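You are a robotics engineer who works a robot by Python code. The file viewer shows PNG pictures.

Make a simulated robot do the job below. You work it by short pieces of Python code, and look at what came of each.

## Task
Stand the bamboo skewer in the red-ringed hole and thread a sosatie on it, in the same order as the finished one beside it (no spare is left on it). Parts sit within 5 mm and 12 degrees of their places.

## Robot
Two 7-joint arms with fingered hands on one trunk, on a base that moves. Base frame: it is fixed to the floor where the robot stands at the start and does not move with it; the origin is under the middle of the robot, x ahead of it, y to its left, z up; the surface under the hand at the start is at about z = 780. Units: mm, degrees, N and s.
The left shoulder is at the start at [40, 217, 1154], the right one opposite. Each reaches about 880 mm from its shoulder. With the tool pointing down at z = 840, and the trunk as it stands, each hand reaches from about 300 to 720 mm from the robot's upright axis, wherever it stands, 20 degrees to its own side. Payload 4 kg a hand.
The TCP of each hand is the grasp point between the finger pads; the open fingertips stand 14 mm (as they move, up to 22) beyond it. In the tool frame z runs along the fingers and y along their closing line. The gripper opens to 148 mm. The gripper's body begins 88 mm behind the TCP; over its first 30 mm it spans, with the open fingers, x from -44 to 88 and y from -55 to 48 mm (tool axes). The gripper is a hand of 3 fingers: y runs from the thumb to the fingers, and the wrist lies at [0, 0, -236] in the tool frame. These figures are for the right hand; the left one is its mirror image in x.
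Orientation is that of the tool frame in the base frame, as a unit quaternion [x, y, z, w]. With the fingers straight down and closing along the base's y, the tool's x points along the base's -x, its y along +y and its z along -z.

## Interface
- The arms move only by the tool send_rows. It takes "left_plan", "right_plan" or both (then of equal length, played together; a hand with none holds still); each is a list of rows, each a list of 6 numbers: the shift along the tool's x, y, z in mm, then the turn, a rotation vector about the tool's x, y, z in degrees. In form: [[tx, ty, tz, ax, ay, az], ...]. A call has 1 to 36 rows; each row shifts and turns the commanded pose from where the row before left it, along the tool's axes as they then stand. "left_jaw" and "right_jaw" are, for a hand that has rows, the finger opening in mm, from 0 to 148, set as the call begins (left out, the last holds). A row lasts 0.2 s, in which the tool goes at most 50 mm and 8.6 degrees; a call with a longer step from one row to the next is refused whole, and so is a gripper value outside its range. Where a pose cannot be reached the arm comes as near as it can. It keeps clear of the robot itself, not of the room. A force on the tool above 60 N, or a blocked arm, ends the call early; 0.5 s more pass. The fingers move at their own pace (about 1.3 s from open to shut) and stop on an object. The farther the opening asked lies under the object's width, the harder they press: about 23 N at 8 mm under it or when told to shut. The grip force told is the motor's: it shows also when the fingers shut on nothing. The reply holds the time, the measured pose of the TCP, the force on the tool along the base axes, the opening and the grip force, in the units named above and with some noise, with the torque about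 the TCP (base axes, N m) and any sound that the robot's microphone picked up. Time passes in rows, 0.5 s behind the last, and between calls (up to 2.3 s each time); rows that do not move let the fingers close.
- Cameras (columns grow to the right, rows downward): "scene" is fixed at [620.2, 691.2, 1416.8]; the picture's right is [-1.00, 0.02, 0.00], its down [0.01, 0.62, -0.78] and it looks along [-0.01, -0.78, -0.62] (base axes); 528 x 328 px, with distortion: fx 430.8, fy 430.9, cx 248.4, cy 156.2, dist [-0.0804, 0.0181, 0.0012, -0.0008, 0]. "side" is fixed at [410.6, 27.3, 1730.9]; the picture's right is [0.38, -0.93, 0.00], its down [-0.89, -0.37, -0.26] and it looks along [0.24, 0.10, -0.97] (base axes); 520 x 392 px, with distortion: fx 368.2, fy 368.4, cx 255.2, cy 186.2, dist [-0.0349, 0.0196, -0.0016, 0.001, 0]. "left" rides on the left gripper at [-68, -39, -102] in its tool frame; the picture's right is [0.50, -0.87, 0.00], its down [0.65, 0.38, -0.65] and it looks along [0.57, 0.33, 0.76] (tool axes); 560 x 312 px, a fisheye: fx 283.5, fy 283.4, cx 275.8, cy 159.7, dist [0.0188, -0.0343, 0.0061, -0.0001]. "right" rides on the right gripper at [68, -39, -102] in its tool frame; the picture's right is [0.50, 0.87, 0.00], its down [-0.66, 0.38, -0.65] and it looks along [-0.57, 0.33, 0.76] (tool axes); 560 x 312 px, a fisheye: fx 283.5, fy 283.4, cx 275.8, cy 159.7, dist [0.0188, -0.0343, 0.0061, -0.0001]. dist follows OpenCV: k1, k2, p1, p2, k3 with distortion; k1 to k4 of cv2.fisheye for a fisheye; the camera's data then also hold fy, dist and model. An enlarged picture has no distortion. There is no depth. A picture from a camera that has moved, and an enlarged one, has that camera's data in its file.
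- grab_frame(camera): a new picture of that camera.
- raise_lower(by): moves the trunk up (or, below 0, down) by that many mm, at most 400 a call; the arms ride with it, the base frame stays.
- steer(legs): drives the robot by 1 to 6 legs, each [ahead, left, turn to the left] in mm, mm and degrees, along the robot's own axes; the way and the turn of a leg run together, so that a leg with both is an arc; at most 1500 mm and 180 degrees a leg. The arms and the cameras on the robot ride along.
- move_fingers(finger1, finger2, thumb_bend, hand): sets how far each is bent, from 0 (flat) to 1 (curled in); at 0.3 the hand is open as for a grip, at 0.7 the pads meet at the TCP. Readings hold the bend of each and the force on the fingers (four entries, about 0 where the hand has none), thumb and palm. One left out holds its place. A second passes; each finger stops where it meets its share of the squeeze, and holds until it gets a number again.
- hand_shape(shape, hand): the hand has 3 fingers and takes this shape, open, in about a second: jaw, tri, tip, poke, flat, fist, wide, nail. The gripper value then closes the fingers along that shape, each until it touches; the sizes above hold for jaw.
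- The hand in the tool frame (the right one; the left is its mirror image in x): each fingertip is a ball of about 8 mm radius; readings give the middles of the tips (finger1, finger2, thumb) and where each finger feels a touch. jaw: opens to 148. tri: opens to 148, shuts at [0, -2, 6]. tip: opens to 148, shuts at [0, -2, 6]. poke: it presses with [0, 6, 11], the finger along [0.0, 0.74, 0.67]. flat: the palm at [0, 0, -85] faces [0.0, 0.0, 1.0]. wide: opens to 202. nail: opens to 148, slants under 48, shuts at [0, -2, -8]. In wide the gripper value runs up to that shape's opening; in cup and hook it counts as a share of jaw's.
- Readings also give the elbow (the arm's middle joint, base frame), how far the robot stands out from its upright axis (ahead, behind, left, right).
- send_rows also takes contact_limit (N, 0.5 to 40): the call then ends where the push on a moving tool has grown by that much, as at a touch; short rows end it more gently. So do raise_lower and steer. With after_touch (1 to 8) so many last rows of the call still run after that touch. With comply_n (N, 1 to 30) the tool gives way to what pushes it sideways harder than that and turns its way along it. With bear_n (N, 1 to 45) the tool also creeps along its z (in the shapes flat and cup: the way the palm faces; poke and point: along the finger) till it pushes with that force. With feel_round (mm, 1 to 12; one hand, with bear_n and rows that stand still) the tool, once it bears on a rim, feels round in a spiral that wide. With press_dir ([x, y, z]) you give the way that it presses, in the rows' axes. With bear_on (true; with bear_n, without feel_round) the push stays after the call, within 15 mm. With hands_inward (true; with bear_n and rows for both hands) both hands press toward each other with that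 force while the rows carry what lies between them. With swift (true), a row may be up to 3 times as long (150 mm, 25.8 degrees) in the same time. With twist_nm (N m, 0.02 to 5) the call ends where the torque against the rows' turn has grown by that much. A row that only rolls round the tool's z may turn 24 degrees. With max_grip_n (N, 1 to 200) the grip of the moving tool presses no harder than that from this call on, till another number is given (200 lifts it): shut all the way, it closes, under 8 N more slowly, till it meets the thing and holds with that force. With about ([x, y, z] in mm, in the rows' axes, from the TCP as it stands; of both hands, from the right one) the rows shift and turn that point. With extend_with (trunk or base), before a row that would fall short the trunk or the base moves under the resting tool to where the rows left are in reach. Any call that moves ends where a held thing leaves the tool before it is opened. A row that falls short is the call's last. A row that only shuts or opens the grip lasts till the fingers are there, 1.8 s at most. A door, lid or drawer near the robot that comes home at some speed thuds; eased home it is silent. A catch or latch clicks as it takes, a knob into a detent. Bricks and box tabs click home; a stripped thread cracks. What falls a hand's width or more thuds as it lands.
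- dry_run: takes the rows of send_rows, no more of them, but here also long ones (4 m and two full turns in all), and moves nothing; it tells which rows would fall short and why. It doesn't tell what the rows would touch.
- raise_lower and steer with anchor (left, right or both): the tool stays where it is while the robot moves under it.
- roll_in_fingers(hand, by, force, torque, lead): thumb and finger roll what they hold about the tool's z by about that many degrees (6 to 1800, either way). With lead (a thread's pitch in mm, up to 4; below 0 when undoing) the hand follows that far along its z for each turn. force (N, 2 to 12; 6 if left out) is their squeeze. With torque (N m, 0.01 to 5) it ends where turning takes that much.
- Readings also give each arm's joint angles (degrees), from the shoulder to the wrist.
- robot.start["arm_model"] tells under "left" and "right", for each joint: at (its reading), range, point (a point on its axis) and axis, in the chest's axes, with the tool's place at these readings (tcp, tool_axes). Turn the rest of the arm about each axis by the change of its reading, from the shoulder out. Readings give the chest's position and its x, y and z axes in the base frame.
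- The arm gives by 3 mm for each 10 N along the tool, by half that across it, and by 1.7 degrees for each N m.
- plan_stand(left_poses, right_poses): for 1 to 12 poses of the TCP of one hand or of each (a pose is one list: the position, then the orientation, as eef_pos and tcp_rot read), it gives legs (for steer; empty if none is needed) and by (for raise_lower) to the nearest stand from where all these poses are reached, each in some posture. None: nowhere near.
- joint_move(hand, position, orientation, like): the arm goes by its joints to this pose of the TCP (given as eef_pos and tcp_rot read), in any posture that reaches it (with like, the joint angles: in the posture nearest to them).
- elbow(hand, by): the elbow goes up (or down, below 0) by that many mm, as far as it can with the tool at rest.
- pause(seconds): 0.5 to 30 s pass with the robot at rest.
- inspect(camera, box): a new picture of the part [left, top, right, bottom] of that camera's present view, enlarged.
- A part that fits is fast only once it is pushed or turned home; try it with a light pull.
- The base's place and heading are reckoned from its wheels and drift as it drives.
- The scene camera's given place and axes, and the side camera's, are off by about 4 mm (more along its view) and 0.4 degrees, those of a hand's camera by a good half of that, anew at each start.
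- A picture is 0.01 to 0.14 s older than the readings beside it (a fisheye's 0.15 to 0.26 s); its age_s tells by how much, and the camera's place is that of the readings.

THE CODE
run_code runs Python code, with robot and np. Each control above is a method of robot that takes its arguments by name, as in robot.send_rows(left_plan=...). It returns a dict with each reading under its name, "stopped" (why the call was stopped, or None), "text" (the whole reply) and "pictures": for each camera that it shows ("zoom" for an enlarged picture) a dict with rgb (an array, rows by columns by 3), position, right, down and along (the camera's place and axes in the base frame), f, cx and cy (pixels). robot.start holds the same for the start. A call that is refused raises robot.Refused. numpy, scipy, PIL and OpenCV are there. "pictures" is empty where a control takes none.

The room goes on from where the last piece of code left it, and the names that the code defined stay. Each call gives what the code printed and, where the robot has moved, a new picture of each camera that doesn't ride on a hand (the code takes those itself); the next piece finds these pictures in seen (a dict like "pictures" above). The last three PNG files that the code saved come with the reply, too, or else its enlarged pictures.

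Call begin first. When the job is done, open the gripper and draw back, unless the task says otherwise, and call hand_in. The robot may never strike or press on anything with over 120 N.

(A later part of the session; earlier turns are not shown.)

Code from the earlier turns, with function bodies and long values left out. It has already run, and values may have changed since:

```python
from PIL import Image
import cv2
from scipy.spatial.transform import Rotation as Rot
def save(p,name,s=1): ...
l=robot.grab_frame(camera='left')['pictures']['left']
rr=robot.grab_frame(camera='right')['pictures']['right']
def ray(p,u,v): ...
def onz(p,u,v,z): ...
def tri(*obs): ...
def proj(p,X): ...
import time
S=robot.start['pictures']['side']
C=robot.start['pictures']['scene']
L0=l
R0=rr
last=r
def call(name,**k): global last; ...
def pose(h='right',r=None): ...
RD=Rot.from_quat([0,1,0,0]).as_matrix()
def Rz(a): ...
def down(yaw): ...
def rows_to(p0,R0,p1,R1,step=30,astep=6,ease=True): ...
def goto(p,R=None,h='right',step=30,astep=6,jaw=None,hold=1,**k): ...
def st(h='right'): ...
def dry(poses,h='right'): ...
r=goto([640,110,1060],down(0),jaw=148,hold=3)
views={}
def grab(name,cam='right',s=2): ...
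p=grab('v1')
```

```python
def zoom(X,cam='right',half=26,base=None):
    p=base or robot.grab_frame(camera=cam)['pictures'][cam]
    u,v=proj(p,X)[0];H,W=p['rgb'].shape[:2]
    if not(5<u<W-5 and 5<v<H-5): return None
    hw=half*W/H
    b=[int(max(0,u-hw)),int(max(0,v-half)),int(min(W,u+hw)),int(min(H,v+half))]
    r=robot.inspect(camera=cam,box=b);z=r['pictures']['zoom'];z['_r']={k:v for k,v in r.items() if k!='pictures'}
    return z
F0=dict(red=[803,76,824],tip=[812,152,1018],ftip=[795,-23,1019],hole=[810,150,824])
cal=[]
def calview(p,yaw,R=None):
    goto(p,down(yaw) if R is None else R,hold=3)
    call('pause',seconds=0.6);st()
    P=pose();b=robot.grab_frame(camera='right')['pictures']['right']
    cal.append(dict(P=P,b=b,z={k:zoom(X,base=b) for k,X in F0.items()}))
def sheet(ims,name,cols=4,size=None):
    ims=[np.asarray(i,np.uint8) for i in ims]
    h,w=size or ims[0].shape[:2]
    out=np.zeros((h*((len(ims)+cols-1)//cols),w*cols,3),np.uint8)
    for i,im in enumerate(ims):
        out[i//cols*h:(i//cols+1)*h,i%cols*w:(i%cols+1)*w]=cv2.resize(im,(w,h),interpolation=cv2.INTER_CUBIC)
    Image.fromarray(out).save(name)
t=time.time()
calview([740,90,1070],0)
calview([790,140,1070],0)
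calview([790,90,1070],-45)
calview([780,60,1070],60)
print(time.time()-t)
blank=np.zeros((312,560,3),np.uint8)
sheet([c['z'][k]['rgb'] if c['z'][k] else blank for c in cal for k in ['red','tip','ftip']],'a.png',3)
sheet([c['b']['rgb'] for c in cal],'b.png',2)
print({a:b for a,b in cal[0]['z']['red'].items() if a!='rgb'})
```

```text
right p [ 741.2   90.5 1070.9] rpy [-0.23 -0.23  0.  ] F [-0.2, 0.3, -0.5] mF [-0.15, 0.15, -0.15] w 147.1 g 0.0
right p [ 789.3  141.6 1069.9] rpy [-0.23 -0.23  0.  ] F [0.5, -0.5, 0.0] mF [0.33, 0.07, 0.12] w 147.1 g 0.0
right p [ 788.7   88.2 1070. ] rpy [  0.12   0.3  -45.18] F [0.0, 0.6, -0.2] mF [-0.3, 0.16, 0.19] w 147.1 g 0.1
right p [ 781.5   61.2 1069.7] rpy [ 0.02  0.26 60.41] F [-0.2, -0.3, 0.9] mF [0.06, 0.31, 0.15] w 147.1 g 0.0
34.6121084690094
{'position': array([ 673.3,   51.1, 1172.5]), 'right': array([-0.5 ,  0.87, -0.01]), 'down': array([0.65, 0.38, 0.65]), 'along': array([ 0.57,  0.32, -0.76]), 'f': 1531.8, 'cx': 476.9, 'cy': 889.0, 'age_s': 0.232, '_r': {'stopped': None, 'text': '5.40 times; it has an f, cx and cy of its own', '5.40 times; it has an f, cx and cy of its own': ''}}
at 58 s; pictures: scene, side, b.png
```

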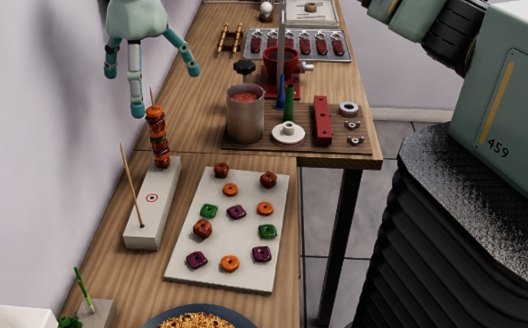

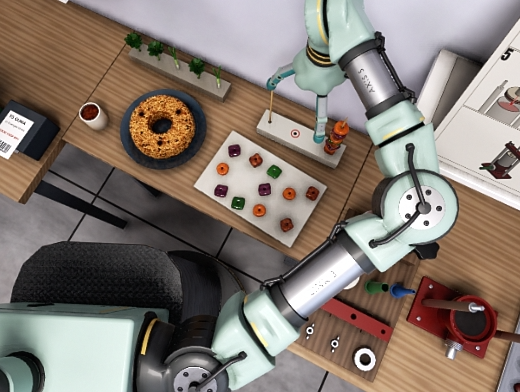

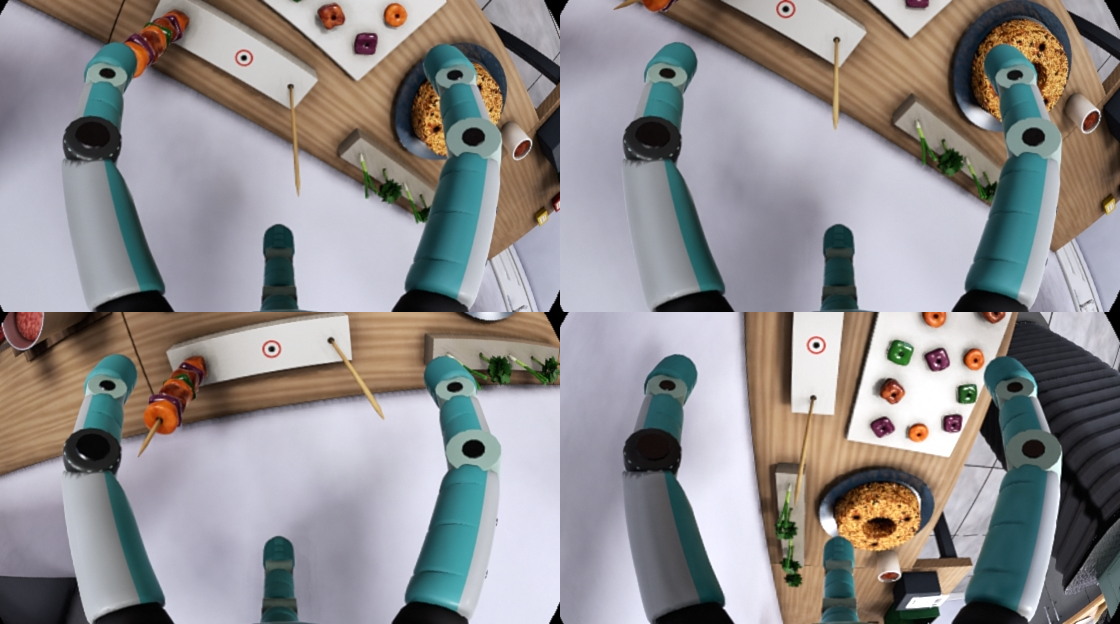

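View /workdir/runs/start0/a.png

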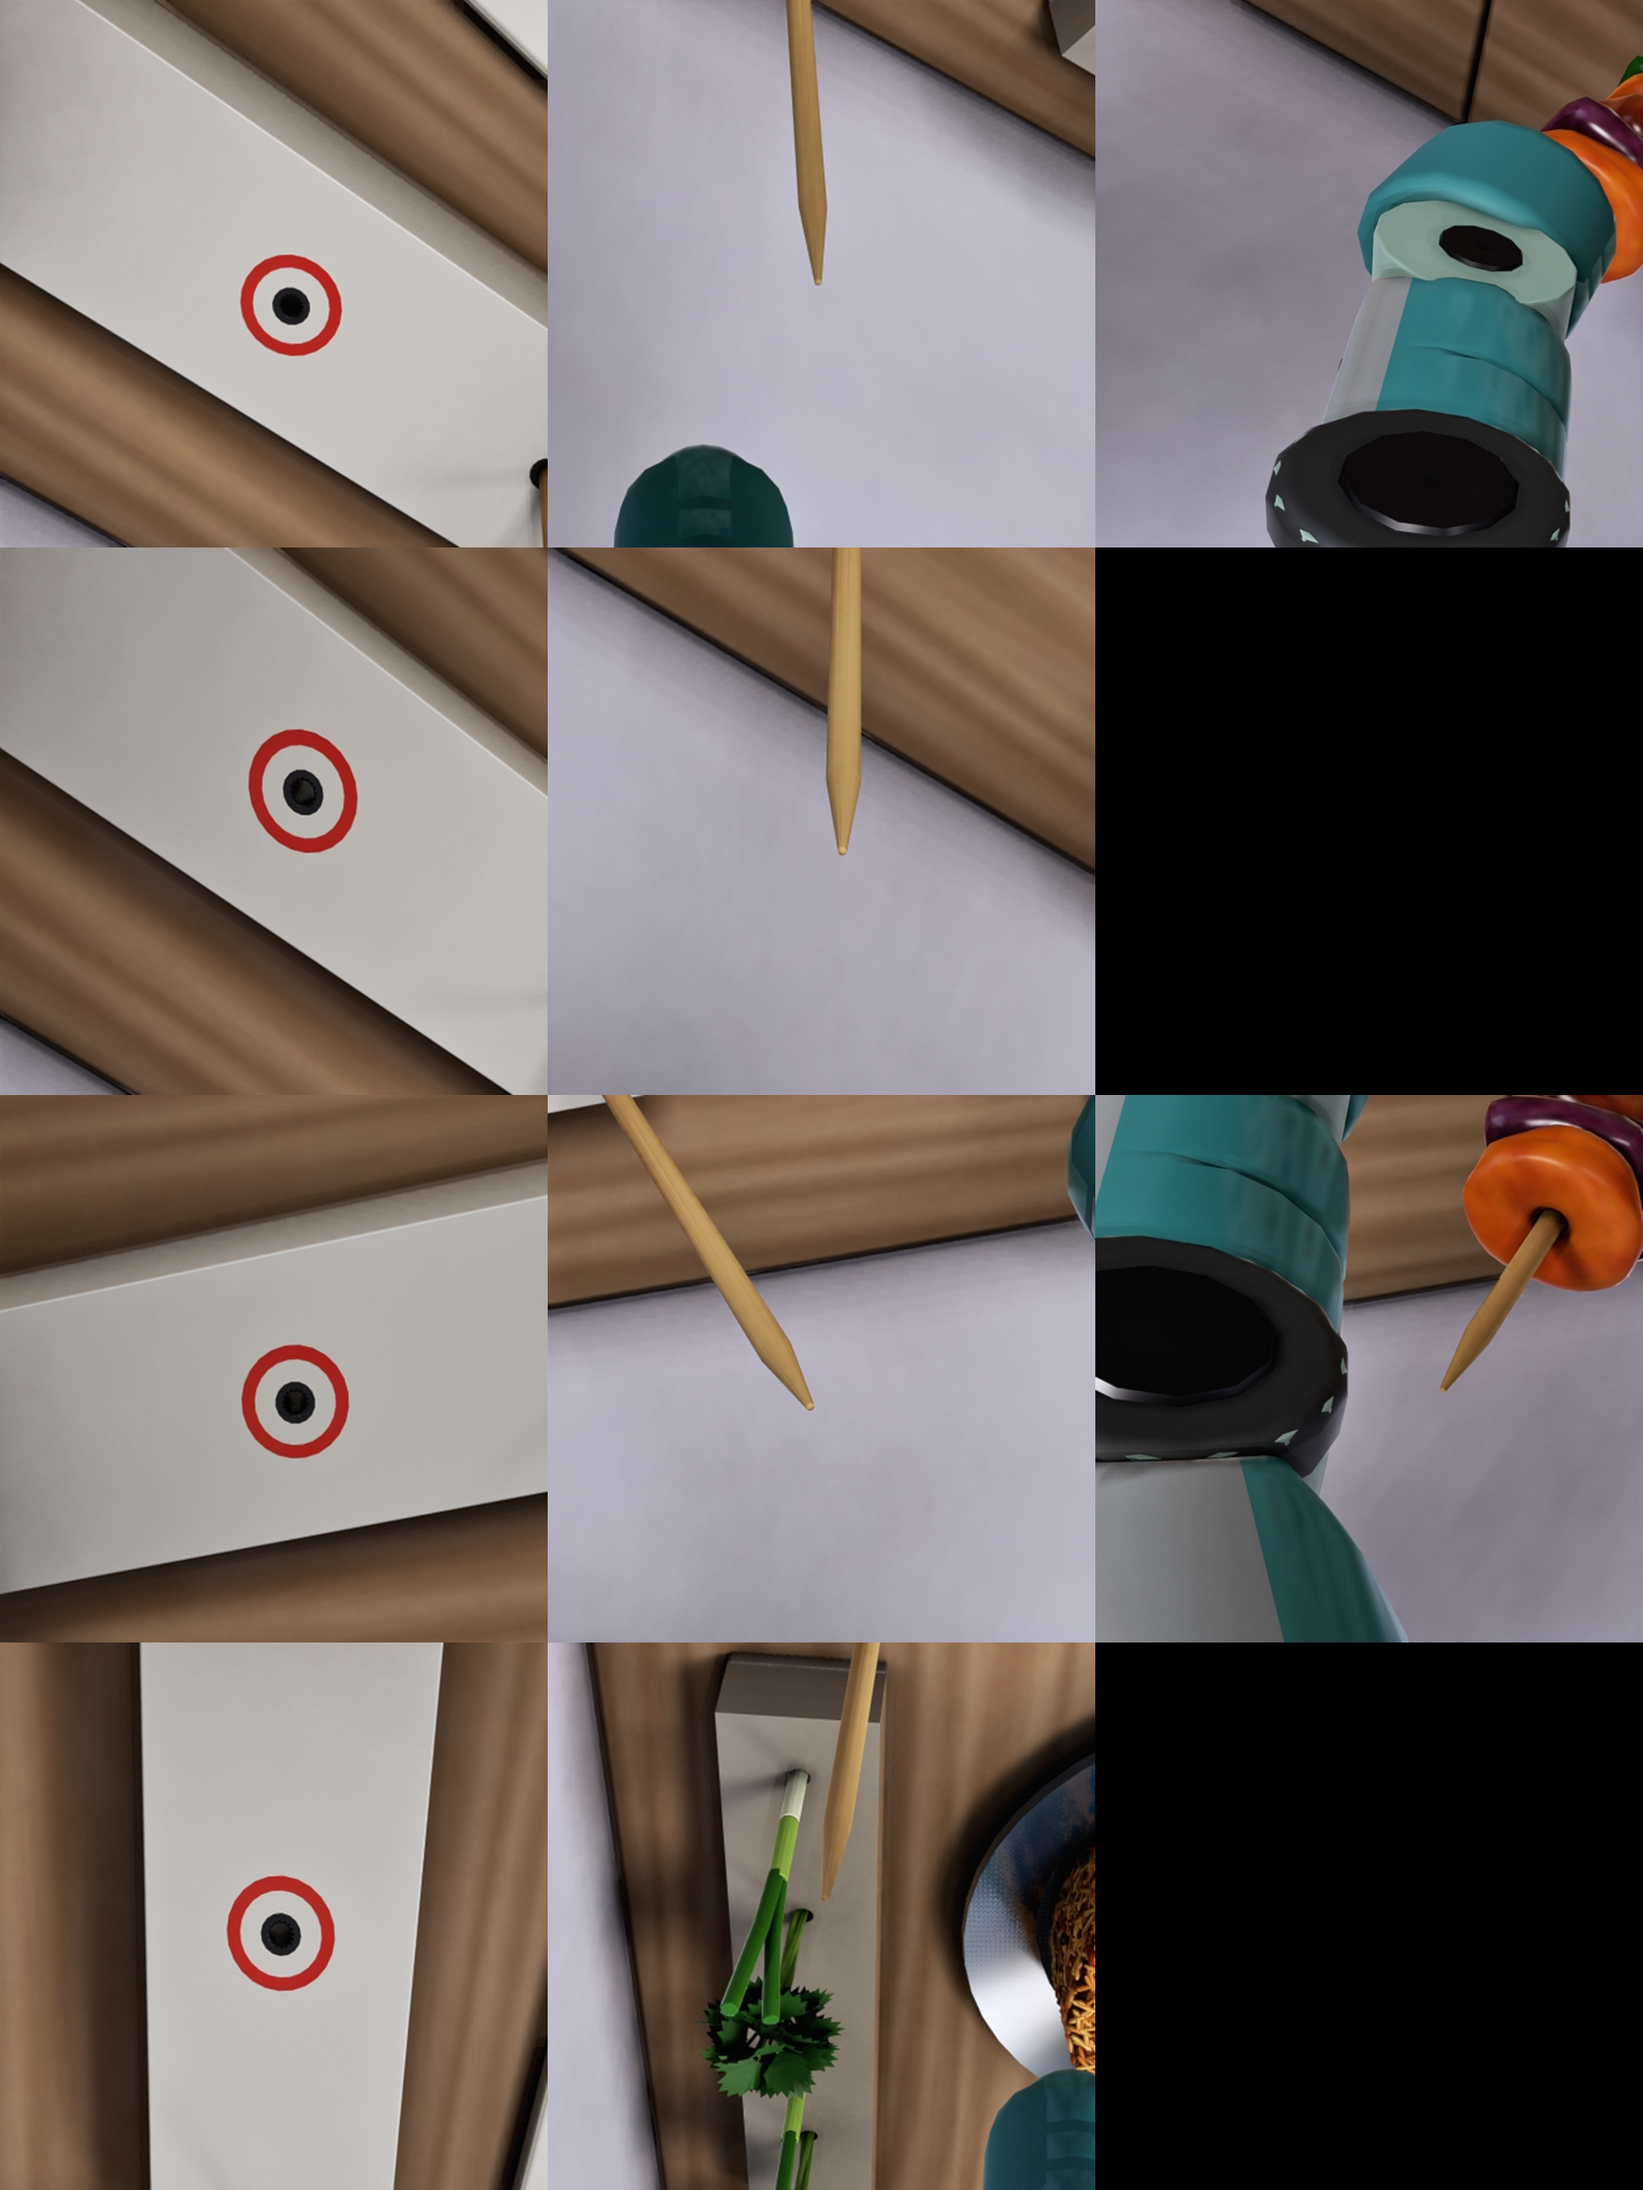

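```python
calview([770,120,1070],110)
calview([740,130,1070],-25)
goto([660,100,1070],down(-30))
calview([665,90,960],-30)
calview([665,90,870],-30)
calview([660,20,880],15)
blank=np.zeros((560,560,3),np.uint8)
sheet([c['z'][k]['rgb'] if c['z'][k] else blank for c in cal[4:] for k in ['red','tip','ftip']],'a.png',3,(560,560))
sheet([c['b']['rgb'] for c in cal[4:]],'b.png',2)
```

```text
right p [ 769.2  119.4 1070.2] rpy [  0.07  -0.09 109.7 ] F [-0.7, -0.1, 0.0] mF [-0.01, 0.35, -0.15] w 147.1 g 0.1
right p [ 738.6  131.  1068.8] rpy [ -0.4   -0.32 -24.85] F [-0.2, 0.0, -0.4] mF [-0.03, 0.15, -0.23] w 147.1 g 0.1
right p [664.5  88.1 959.8] rpy [ -0.03   0.11 -30.13] F [0.2, 0.3, 0.6] mF [-0.09, 0.3, 0.41] w 147.1 g 0.0
right p [664.2  91.4 871.2] rpy [ -0.03   0.11 -30.13] F [0.5, 0.1, 0.5] mF [-0.3, 0.02, 0.29] w 147.1 g 0.1
right p [661.4  17.9 881.1] rpy [-0.11  0.02 15.17] F [-0.6, 0.7, -0.7] mF [-0.32, 0.27, 0.23] w 147.1 g 0.0
at 79 s; pictures: scene, side, b.png
```

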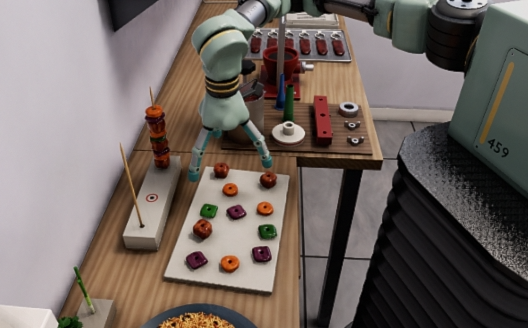

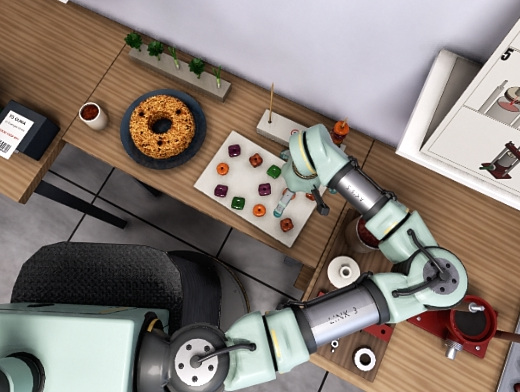

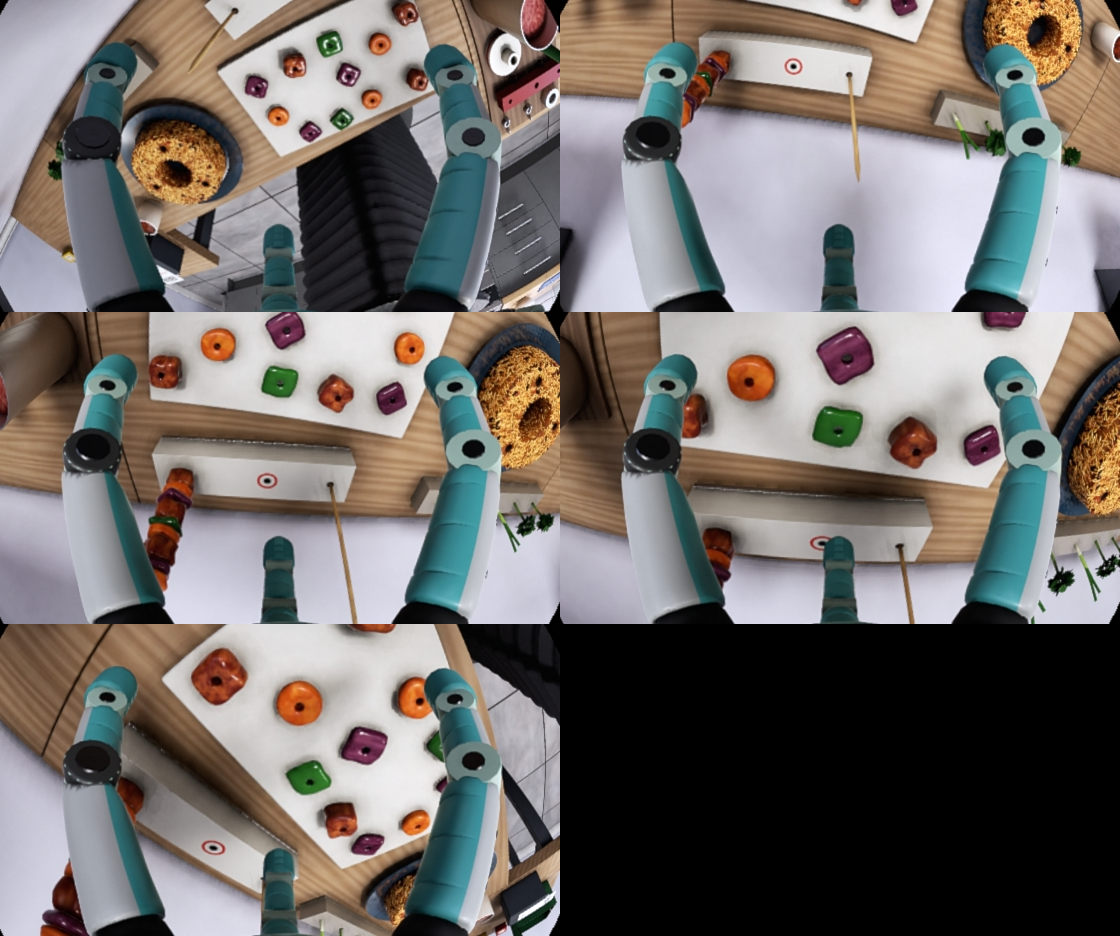

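View /workdir/runs/start0/a.png

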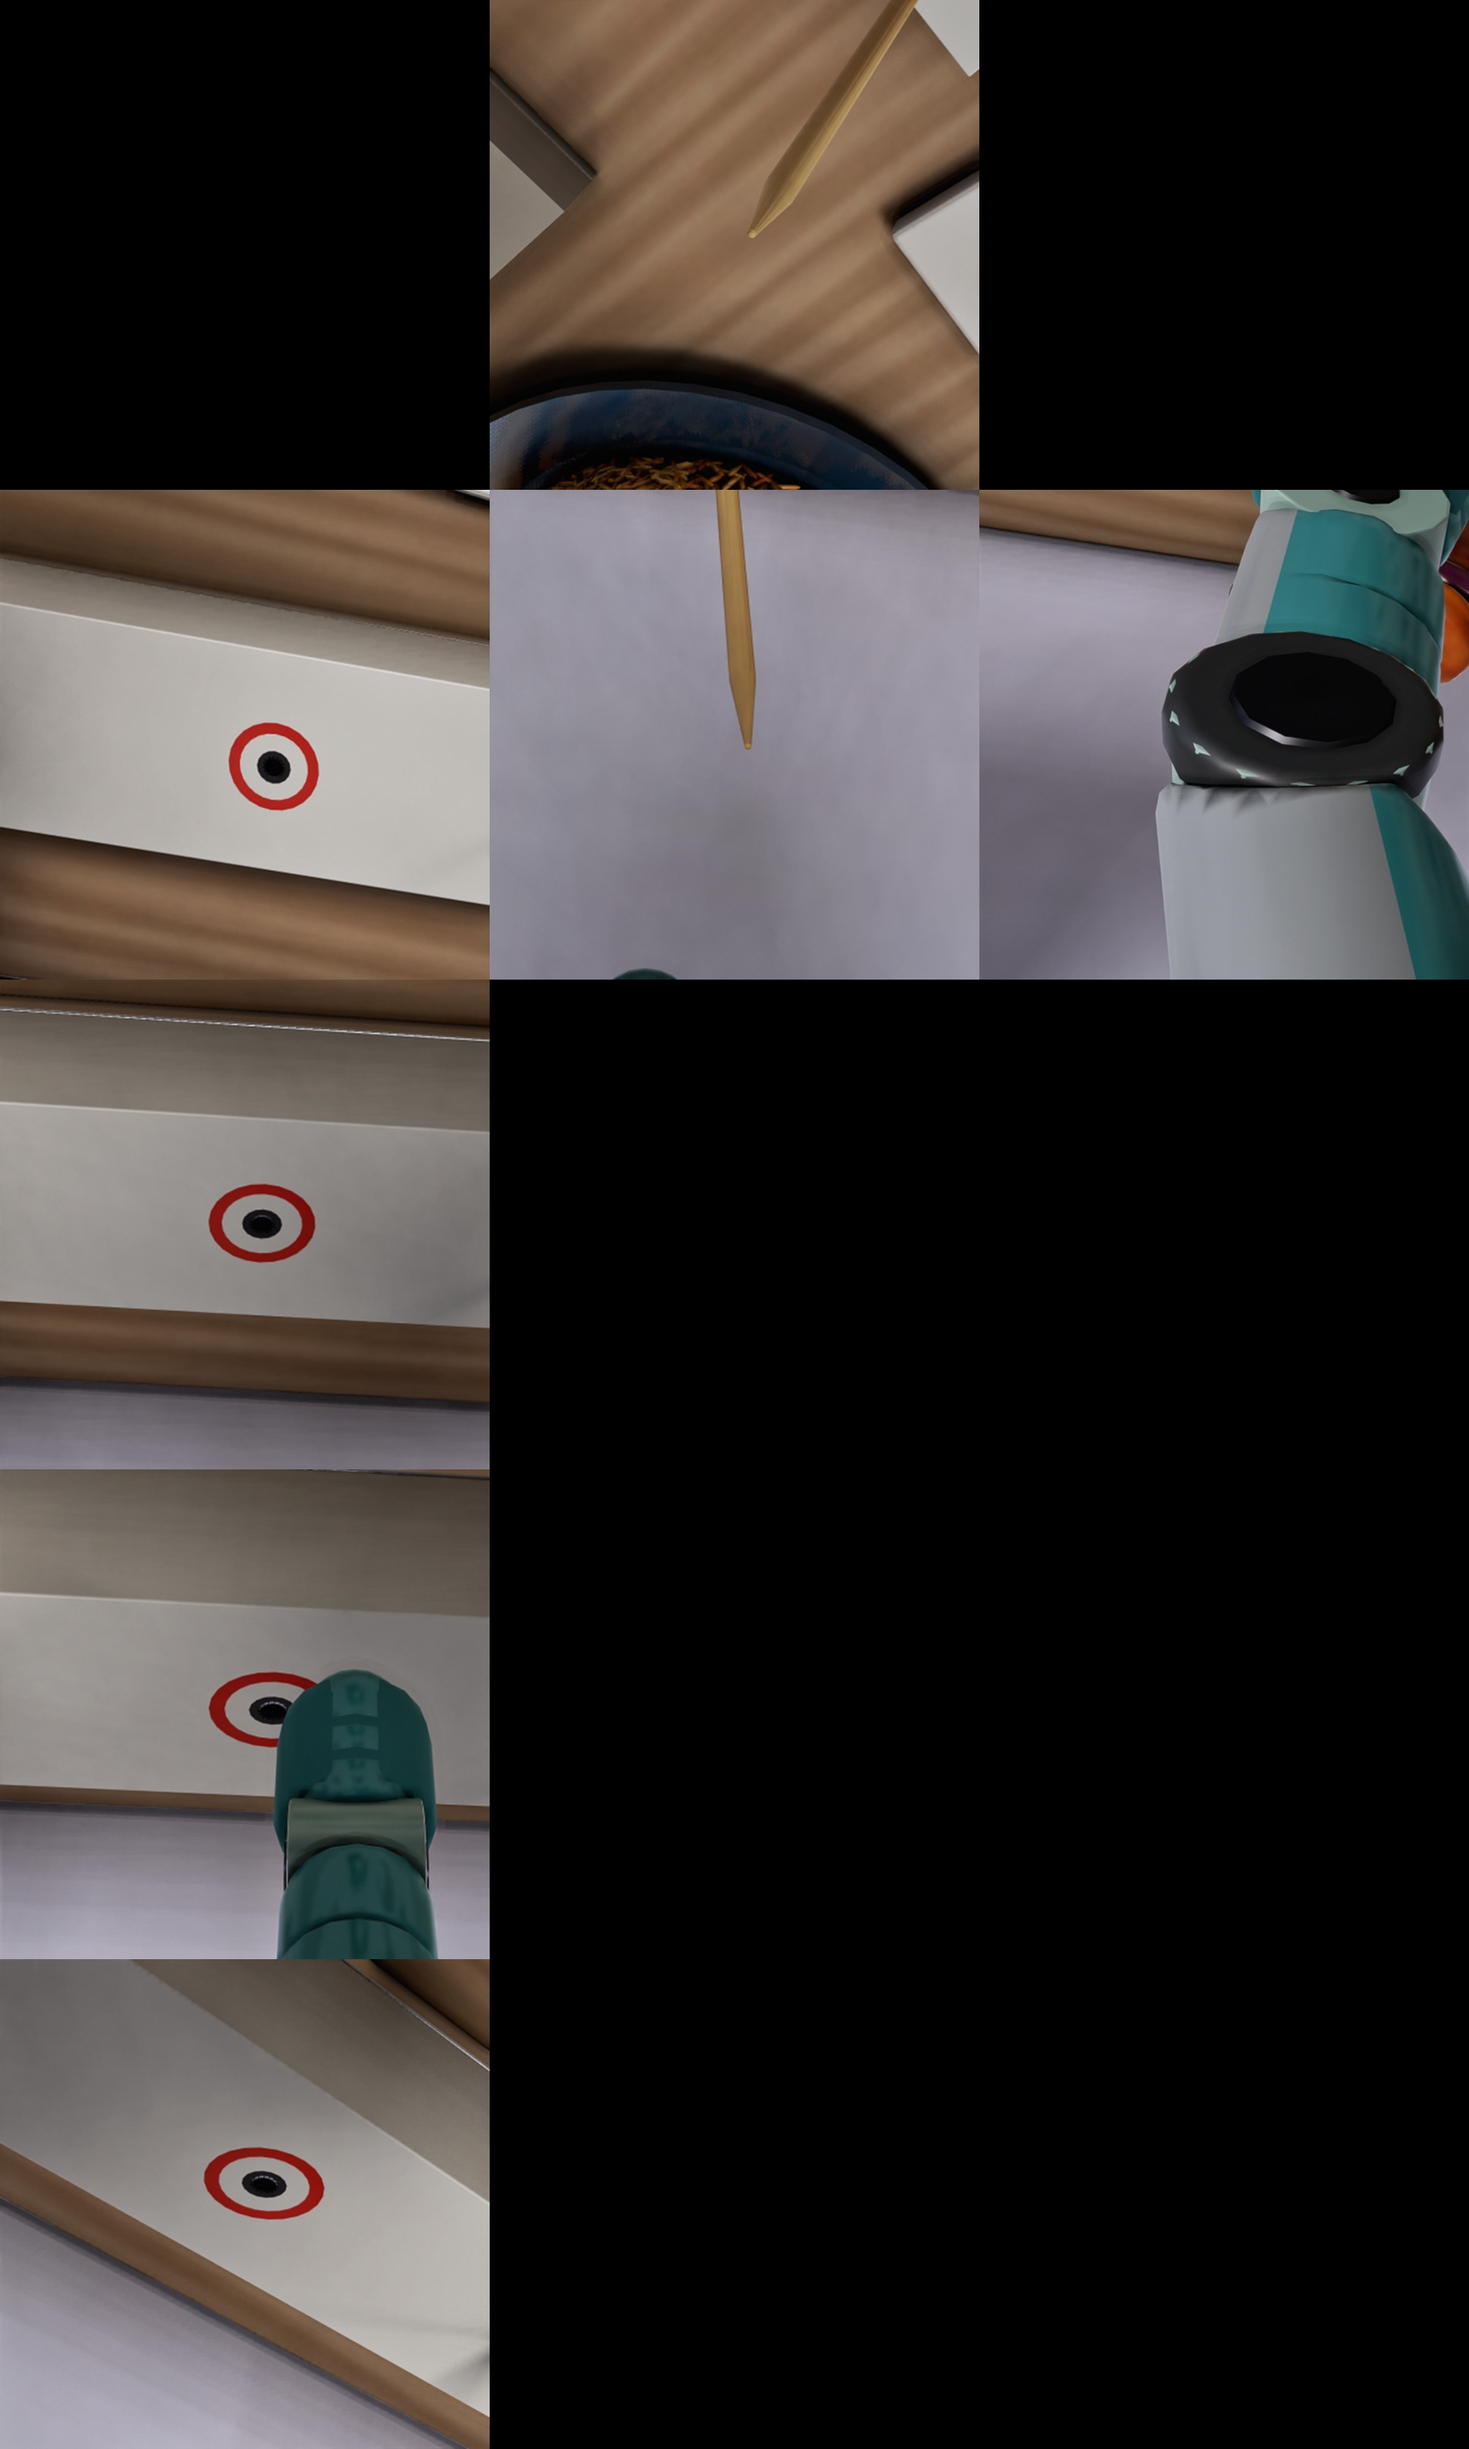

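```python
from scipy.optimize import least_squares
from scipy import ndimage as ndi
def redc(z):
    im=z['rgb'].astype(float)
    red=(im[...,0]>1.8*im[...,1])&(im[...,0]>1.8*im[...,2])&(im[...,0]>70)&(im[...,1]<1.35*im[...,2]+6)
    lab,n=ndi.label(red);best=None
    for i in range(1,n+1):
        m=lab==i
        if m.sum()<200: continue
        fm=ndi.binary_fill_holes(m)
        if fm.sum()>1.6*m.sum() and (best is None or fm.sum()>best.sum()): best=fm;bm=m
    if best is None: return None
    inner=best&~bm
    g=im.mean(2);dark=ndi.binary_fill_holes(ndi.binary_erosion(inner,iterations=3)&(g<0.6*np.median(g[inner])))
    y,x=np.nonzero(dark);return x.mean(),y.mean()
obs=[]
tips={0:(276.5,289),1:(301.3,310.4),2:(268.4,318),3:(284,261.3),4:(300.4,267.7),5:(295.3,292.4)}
for i,c in enumerate(cal):
    if c['z']['red']:
        uv=redc(c['z']['red'])
        if uv: obs.append(('red',i,c['z']['red'],*uv))
    if i in tips: obs.append(('tip',i,c['z']['tip'],tips[i][0]-.5,tips[i][1]-.5))
for k in ['red','tip']: print(k,tri(*[o[2:] for o in obs if o[0]==k]))
def Rc(p): return np.array([p['right'],p['down'],p['along']],float).T
def corr(p,x):
    q=dict(p);R=Rc(p);U,_,V=np.linalg.svd(R);R=U@V
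    q['position']=np.array(p['position'])+R@x[:3]
    R2=R@Rot.from_rotvec(x[3:6],degrees=True).as_matrix()
    q['right'],q['down'],q['along']=R2.T
    return q
def res(x):
    out=[]
    for k,i,p,u,v in obs:
        X=x[6:9] if k=='red' else x[9:12]
        o,d=ray(corr(p,x),u,v);out+=list(np.cross(X-o,d)/0.3)
    return np.r_[out,x[:3]/2.5,x[3:6]/0.25]
s=least_squares(res,np.r_[np.zeros(6),803,76,824,812,152,1018]);print(s.x)
print(np.linalg.norm(s.fun[:-6].reshape(-1,3),axis=1)*.3)
print(np.sqrt(np.diag(np.linalg.inv(s.jac.T@s.jac))))
# camera mount in tool frame
for c in cal[:9]:
    p,R=c['P'];print(R.T@(c['b']['position']-p),(R.T@Rc(c['b'])).round(3).T.ravel()*100)
```

```text
red (array([807.32,  78.35, 818.5 ]), [0.39, 1.7, 1.88, 3.22, 1.52, 0.57, 0.81])
tip (array([ 814.76,  153.49, 1016.24]), [0.6, 2.34, 1.46, 2.09, 2.54, 1.2])
[  -2.26   -0.99   -0.8     0.06   -0.01   -0.19  807.52   75.76  817.42
  816.42  152.84 1013.75]
[0.76 0.8  0.92 1.12 0.44 0.66 0.39 0.6  0.33 0.46 0.34 0.52 0.26]
[0.46 1.66 1.91 0.1  0.11 0.07 0.22 0.22 2.52 0.24 0.24 2.5 ]
[  67.49  -39.81 -101.71] [ 50.   86.6   0.1 -65.7  37.9 -65.2 -56.5  32.6  75.8]
[  68.69  -39.01 -101.72] [ 49.8  86.7   0.1 -65.7  37.7 -65.3 -56.7  32.4  75.7]
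[ 67.5  -39.66 -99.73] [ 50.   86.6   0.  -65.5  37.8 -65.4 -56.7  32.7  75.6]
[  69.2   -38.89 -101.  ] [ 49.8  86.7   0.1 -65.7  37.8 -65.3 -56.6  32.5  75.8]
[  68.38  -40.35 -101.46] [ 49.9  86.7  -0.2 -65.7  37.7 -65.3 -56.5  32.7  75.7]
[  66.04  -39.38 -101.8 ] [ 50.   86.6  -0.2 -65.6  37.7 -65.4 -56.6  32.9  75.7]
[  70.    -39.75 -101.04] [ 50.1  86.5   0.2 -65.3  38.  -65.5 -56.7  32.7  75.6]
[  67.91  -38.77 -102.45] [ 50.2  86.5   0.  -65.4  38.  -65.4 -56.6  32.8  75.6]
[  68.75  -39.27 -100.2 ] [ 50.1  86.5   0.1 -65.5  38.  -65.3 -56.5  32.7  75.8]
at 79 s; pictures: none, as the robot has not moved
```

```python
P=[];Cp=[];U=[]
for i in range(6):
    r=call('pause',seconds=0.5);P.append(r['right_eef_pos']+r['right_tcp_rot'])
    for j in range(2):
        z=robot.inspect(camera='right',box=[180,195,245,255])['pictures']['zoom']
        Cp.append(np.r_[z['position'],z['along']*100,z['right']*100]);U.append(redc(z))
print(np.array(P)[:,:3]);print(np.array(P)[:,3:]*100);print(np.array(Cp));print(np.array(U))
print(robot.grab_frame(camera='right')['text'])
```

```text
[[661.4  17.9 881.1]
 [661.4  18.  881.1]
 [661.4  17.9 881.1]
 [661.4  17.9 881.1]
 [661.4  17.9 881.2]
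 [661.4  17.9 881.1]]
[[-13.4  99.1  -0.1   0. ]
 [-13.4  99.1  -0.1   0. ]
 [-13.4  99.1  -0.1   0. ]
 [-13.3  99.1  -0.2   0. ]
 [-13.3  99.1  -0.2   0. ]
 [-13.3  99.1  -0.2   0. ]]
[[605.3  -37.7  981.4   46.    46.16 -75.85 -71.03  70.39  -0.24]
 [605.3  -37.7  981.4   46.    46.16 -75.85 -71.03  70.39  -0.24]
 [605.3  -37.7  981.4   46.    46.16 -75.84 -71.03  70.39  -0.24]
 [605.3  -37.7  981.4   46.    46.16 -75.84 -71.03  70.39  -0.24]
 [605.3  -37.7  981.4   46.    46.16 -75.84 -71.03  70.39  -0.24]
 [605.3  -37.7  981.4   46.    46.16 -75.84 -71.03  70.39  -0.24]
 [605.3  -37.7  981.4   46.01  46.16 -75.84 -71.03  70.39  -0.24]
 [605.3  -37.7  981.4   46.01  46.16 -75.84 -71.03  70.39  -0.24]
 [605.3  -37.7  981.4   46.01  46.16 -75.84 -71.03  70.39  -0.24]
 [605.3  -37.7  981.4   46.01  46.16 -75.84 -71.03  70.39  -0.24]
 [605.3  -37.7  981.4   46.    46.16 -75.84 -71.03  70.39  -0.24]
 [605.3  -37.7  981.4   46.    46.16 -75.84 -71.03  70.39  -0.24]]
[[301.45 259.05]
 [301.46 259.05]
 [301.39 258.76]
 [301.37 258.77]
 [301.57 258.83]
 [301.56 258.82]
 [301.79 259.03]
 [301.8  259.02]
 [301.82 258.93]
 [301.84 258.94]
 [301.68 259.08]
 [301.67 259.08]]
taken
at 82 s; pictures: scene, side, 116_zoom.png, 118_zoom.png, 119_zoom.png
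```

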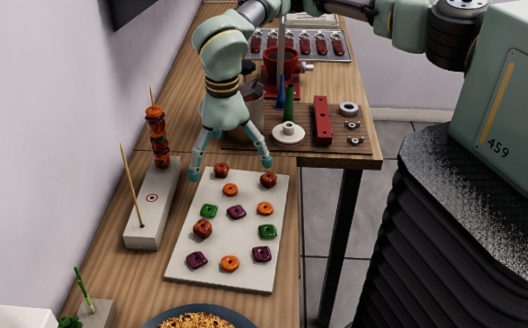

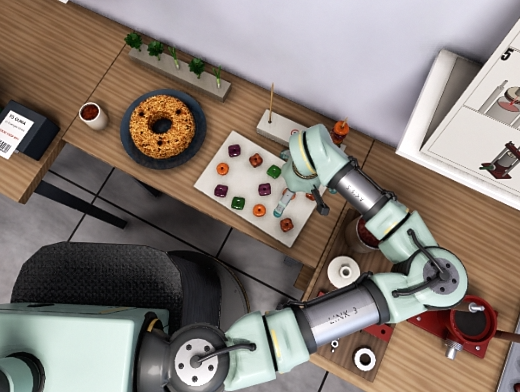

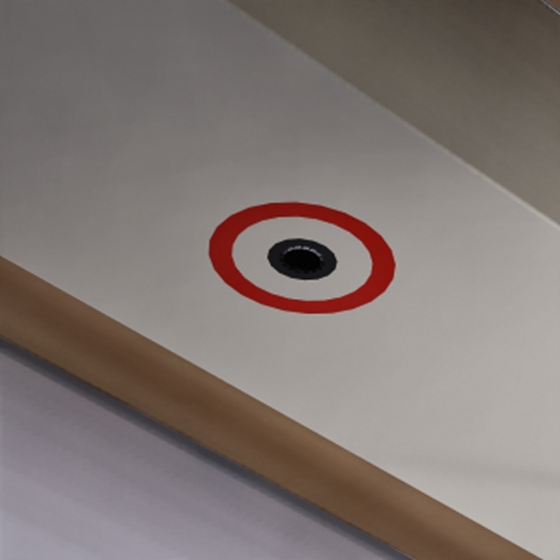

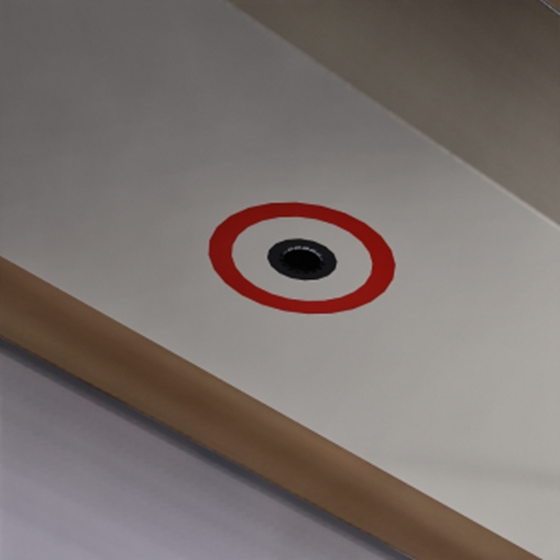

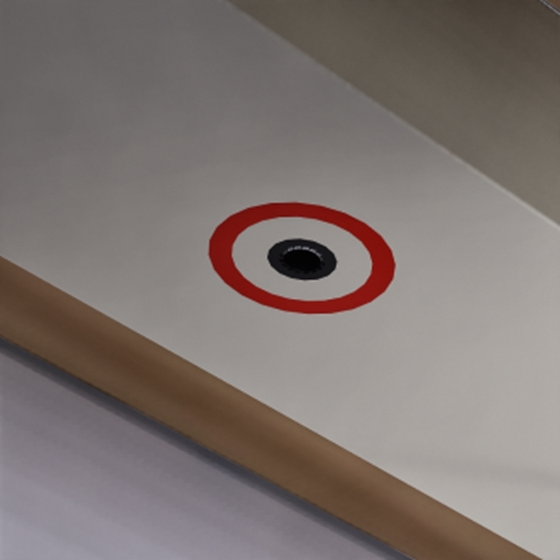

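```python
XC=s.x[:6].copy();RED=s.x[6:9].copy();TIP=s.x[9:12].copy()
goto([660,100,1070],down(-30),hold=2)
ims=[]
for sh in ['tip','nail']:
    call('hand_shape',shape=sh,hand='right')
    call('send_rows',right_plan=[[0]*6]*2,right_jaw=20)
    r=call('send_rows',right_plan=[[0]*6]*8,right_jaw=0,max_grip_n=10)
    print(sh,r['right_gripper_width'],r['right_fingertips'],r['right_grasp_force'],r['right_finger forces'],[ (k,v) for k,v in r.items() if 'touch' in k])
    ims.append(robot.inspect(camera='right',box=[215,85,345,215])['pictures']['zoom']['rgb'])
    p,R=pose()
    z=zoom(p,cam='scene',half=35);ims.append(cv2.resize(z['rgb'][:,100:428],(560,560)))
sheet(ims,'a.png',2)
```

```text
tip 0.3 [[6.1, 3.0, 5.8], [-6.0, 3.4, 7.5], [-0.1, -4.9, 6.0]] 9.6 [0.0, 0.0, 0.0, 0.0, 0.1, 0.1] []
nail 0.0 [[6.1, 3.2, -7.6], [-6.0, 3.4, -8.2], [-0.7, -5.7, -7.8]] 10.0 [0.0, 0.0, 0.0, 0.0, 0.1, 0.1] []
at 97 s; pictures: scene, side, a.png
```

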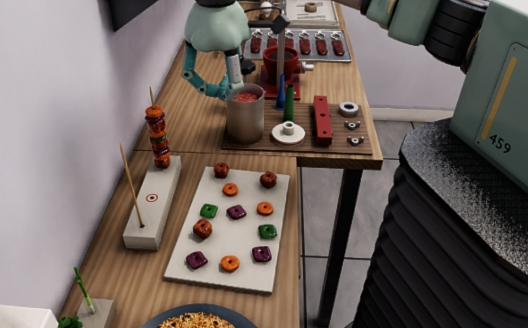

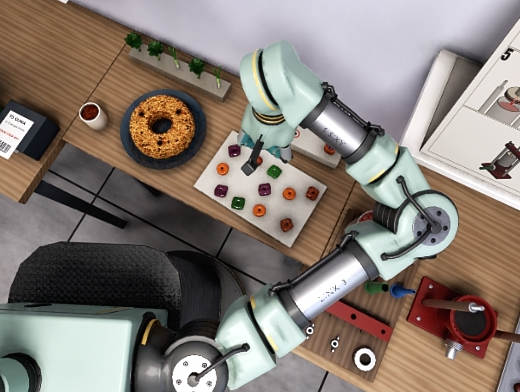

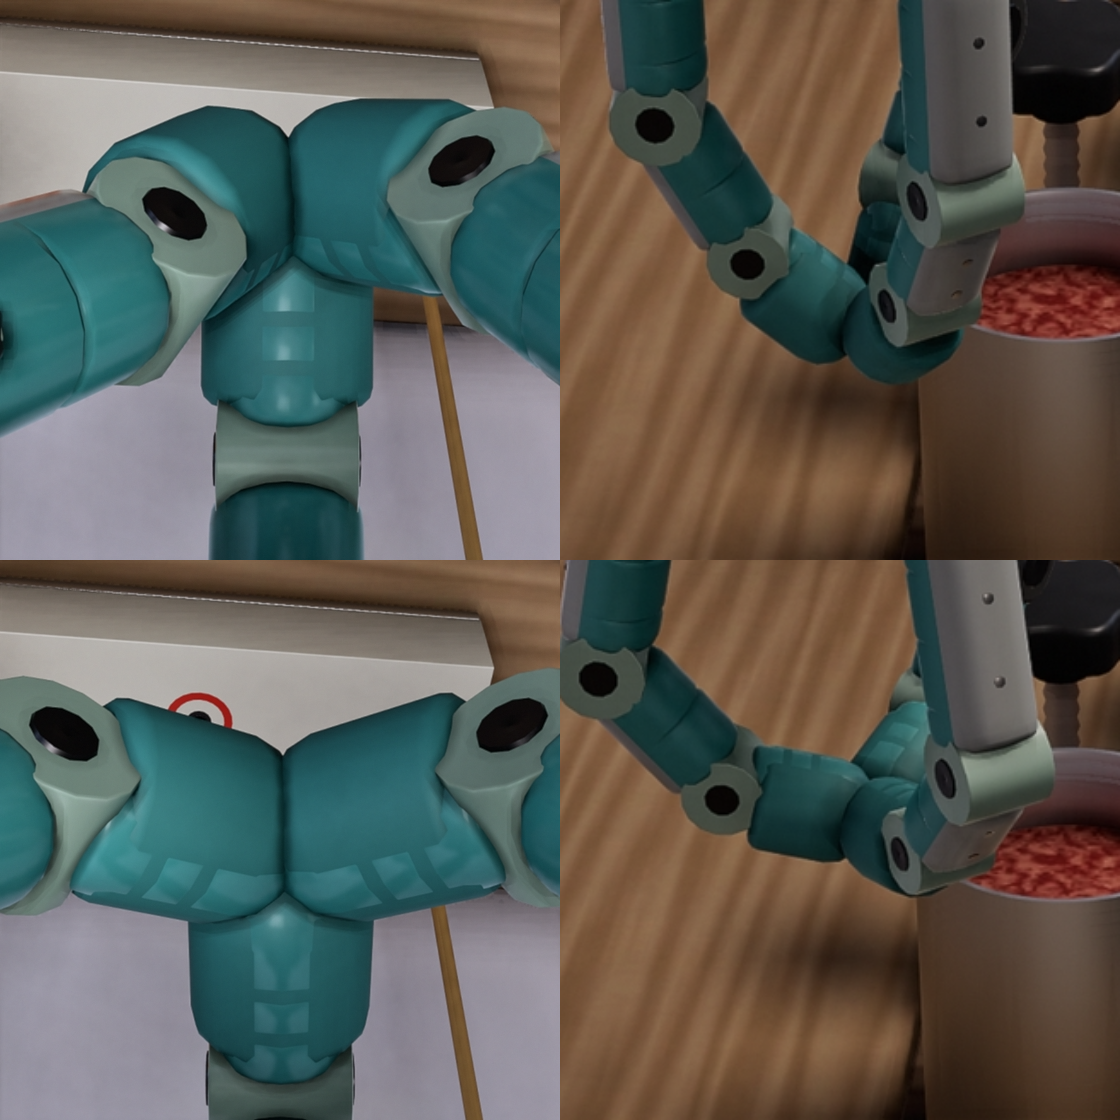

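```python
call('hand_shape',shape='tip',hand='right')
call('send_rows',right_plan=[[0]*6]*2,right_jaw=40,max_grip_n=200)
# keep my own record of the commanded pose
def settle(t=0.5): return call('pause',seconds=t)
def cam(p): return corr(p,XC)
goto([800,150,1065],down(-30),hold=1)
goto([816,152,1040],down(-30),step=12,hold=3);st()
z=zoom(TIP,half=30);a=z['rgb'].copy()
print(proj(cam(z),TIP))
zs=zoom([812,152,1025],cam='scene',half=30)
sheet([a,cv2.resize(zs['rgb'][:,100:428],(560,560))],'a.png',2)
print(last['right_fingertips'])
```

```text
right p [ 815.5  152.  1038.2] rpy [ -0.11  -0.03 -30.02] F [-0.3, -0.6, 0.8] mF [0.21, 0.06, -0.26] w 38.6 g 0.0
[[304.24 299.99]]
[[24.2, 14.1, 6.5], [-24.6, 14.4, 6.1], [-0.3, -28.1, 5.7]]
at 105 s; pictures: scene, side, a.png
```

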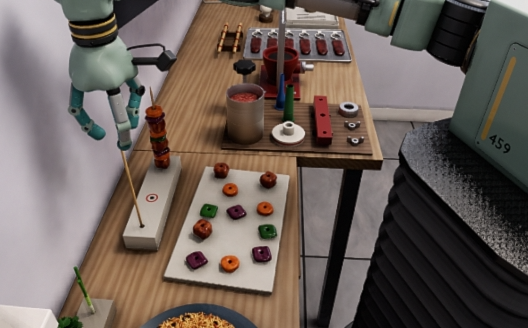

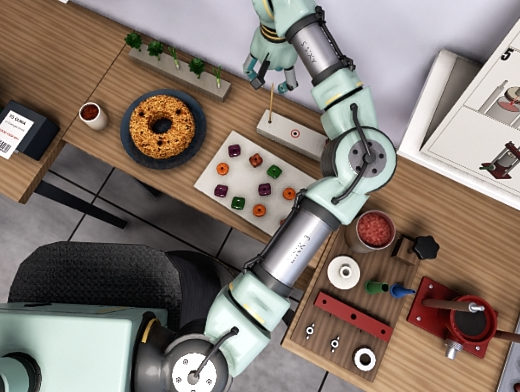

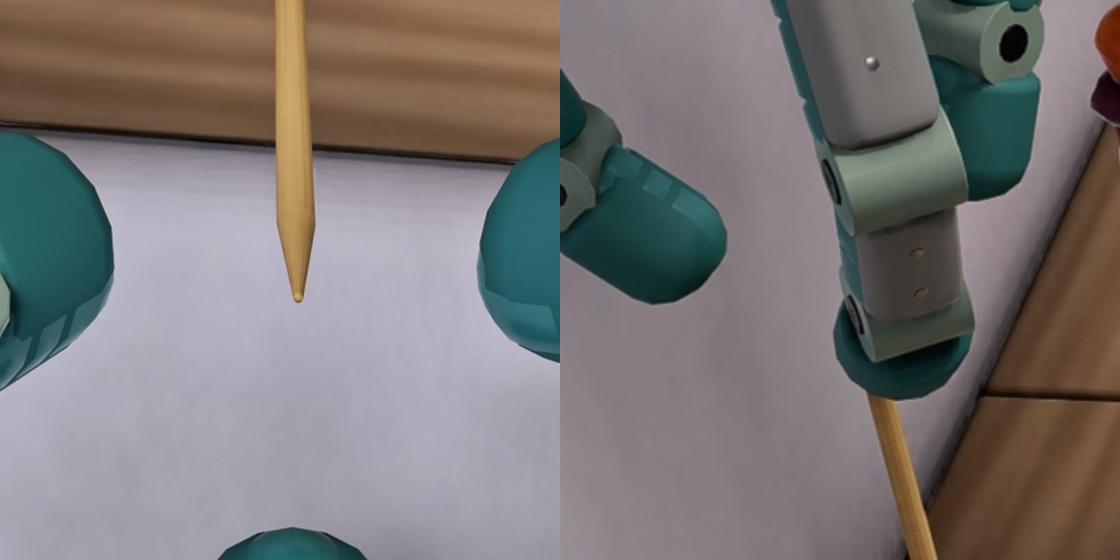

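```python
goto([815.8,152,957],down(-30),step=10,hold=3,contact_limit=4);st()
p,R=pose()
b=grab('g1',s=0)
z=robot.inspect(camera='right',box=[215,85,345,215])['pictures']['zoom']
zs=zoom([812,152,965],cam='scene',half=45)
sheet([z['rgb'],cv2.resize(zs['rgb'][:,100:428],(560,560))],'a.png',2)
save(b,'b.png',2)
print(proj(cam(z),[p,p+[0,0,-6]]),proj(cam(b),[TIP,[p[0],p[1],TIP[2]]]))
```

```text
right p [817.4 152.  956.9] rpy [  0.19   0.17 -30.02] F [0.7, 0.8, -0.4] mF [0.01, 0.11, 0.03] w 38.6 g 0.1
[[271.68 267.93]
 [271.25 235.74]] [[282.44 254.88]
 [279.75 256.39]]
at 109 s; pictures: scene, side, a.png, b.png
```

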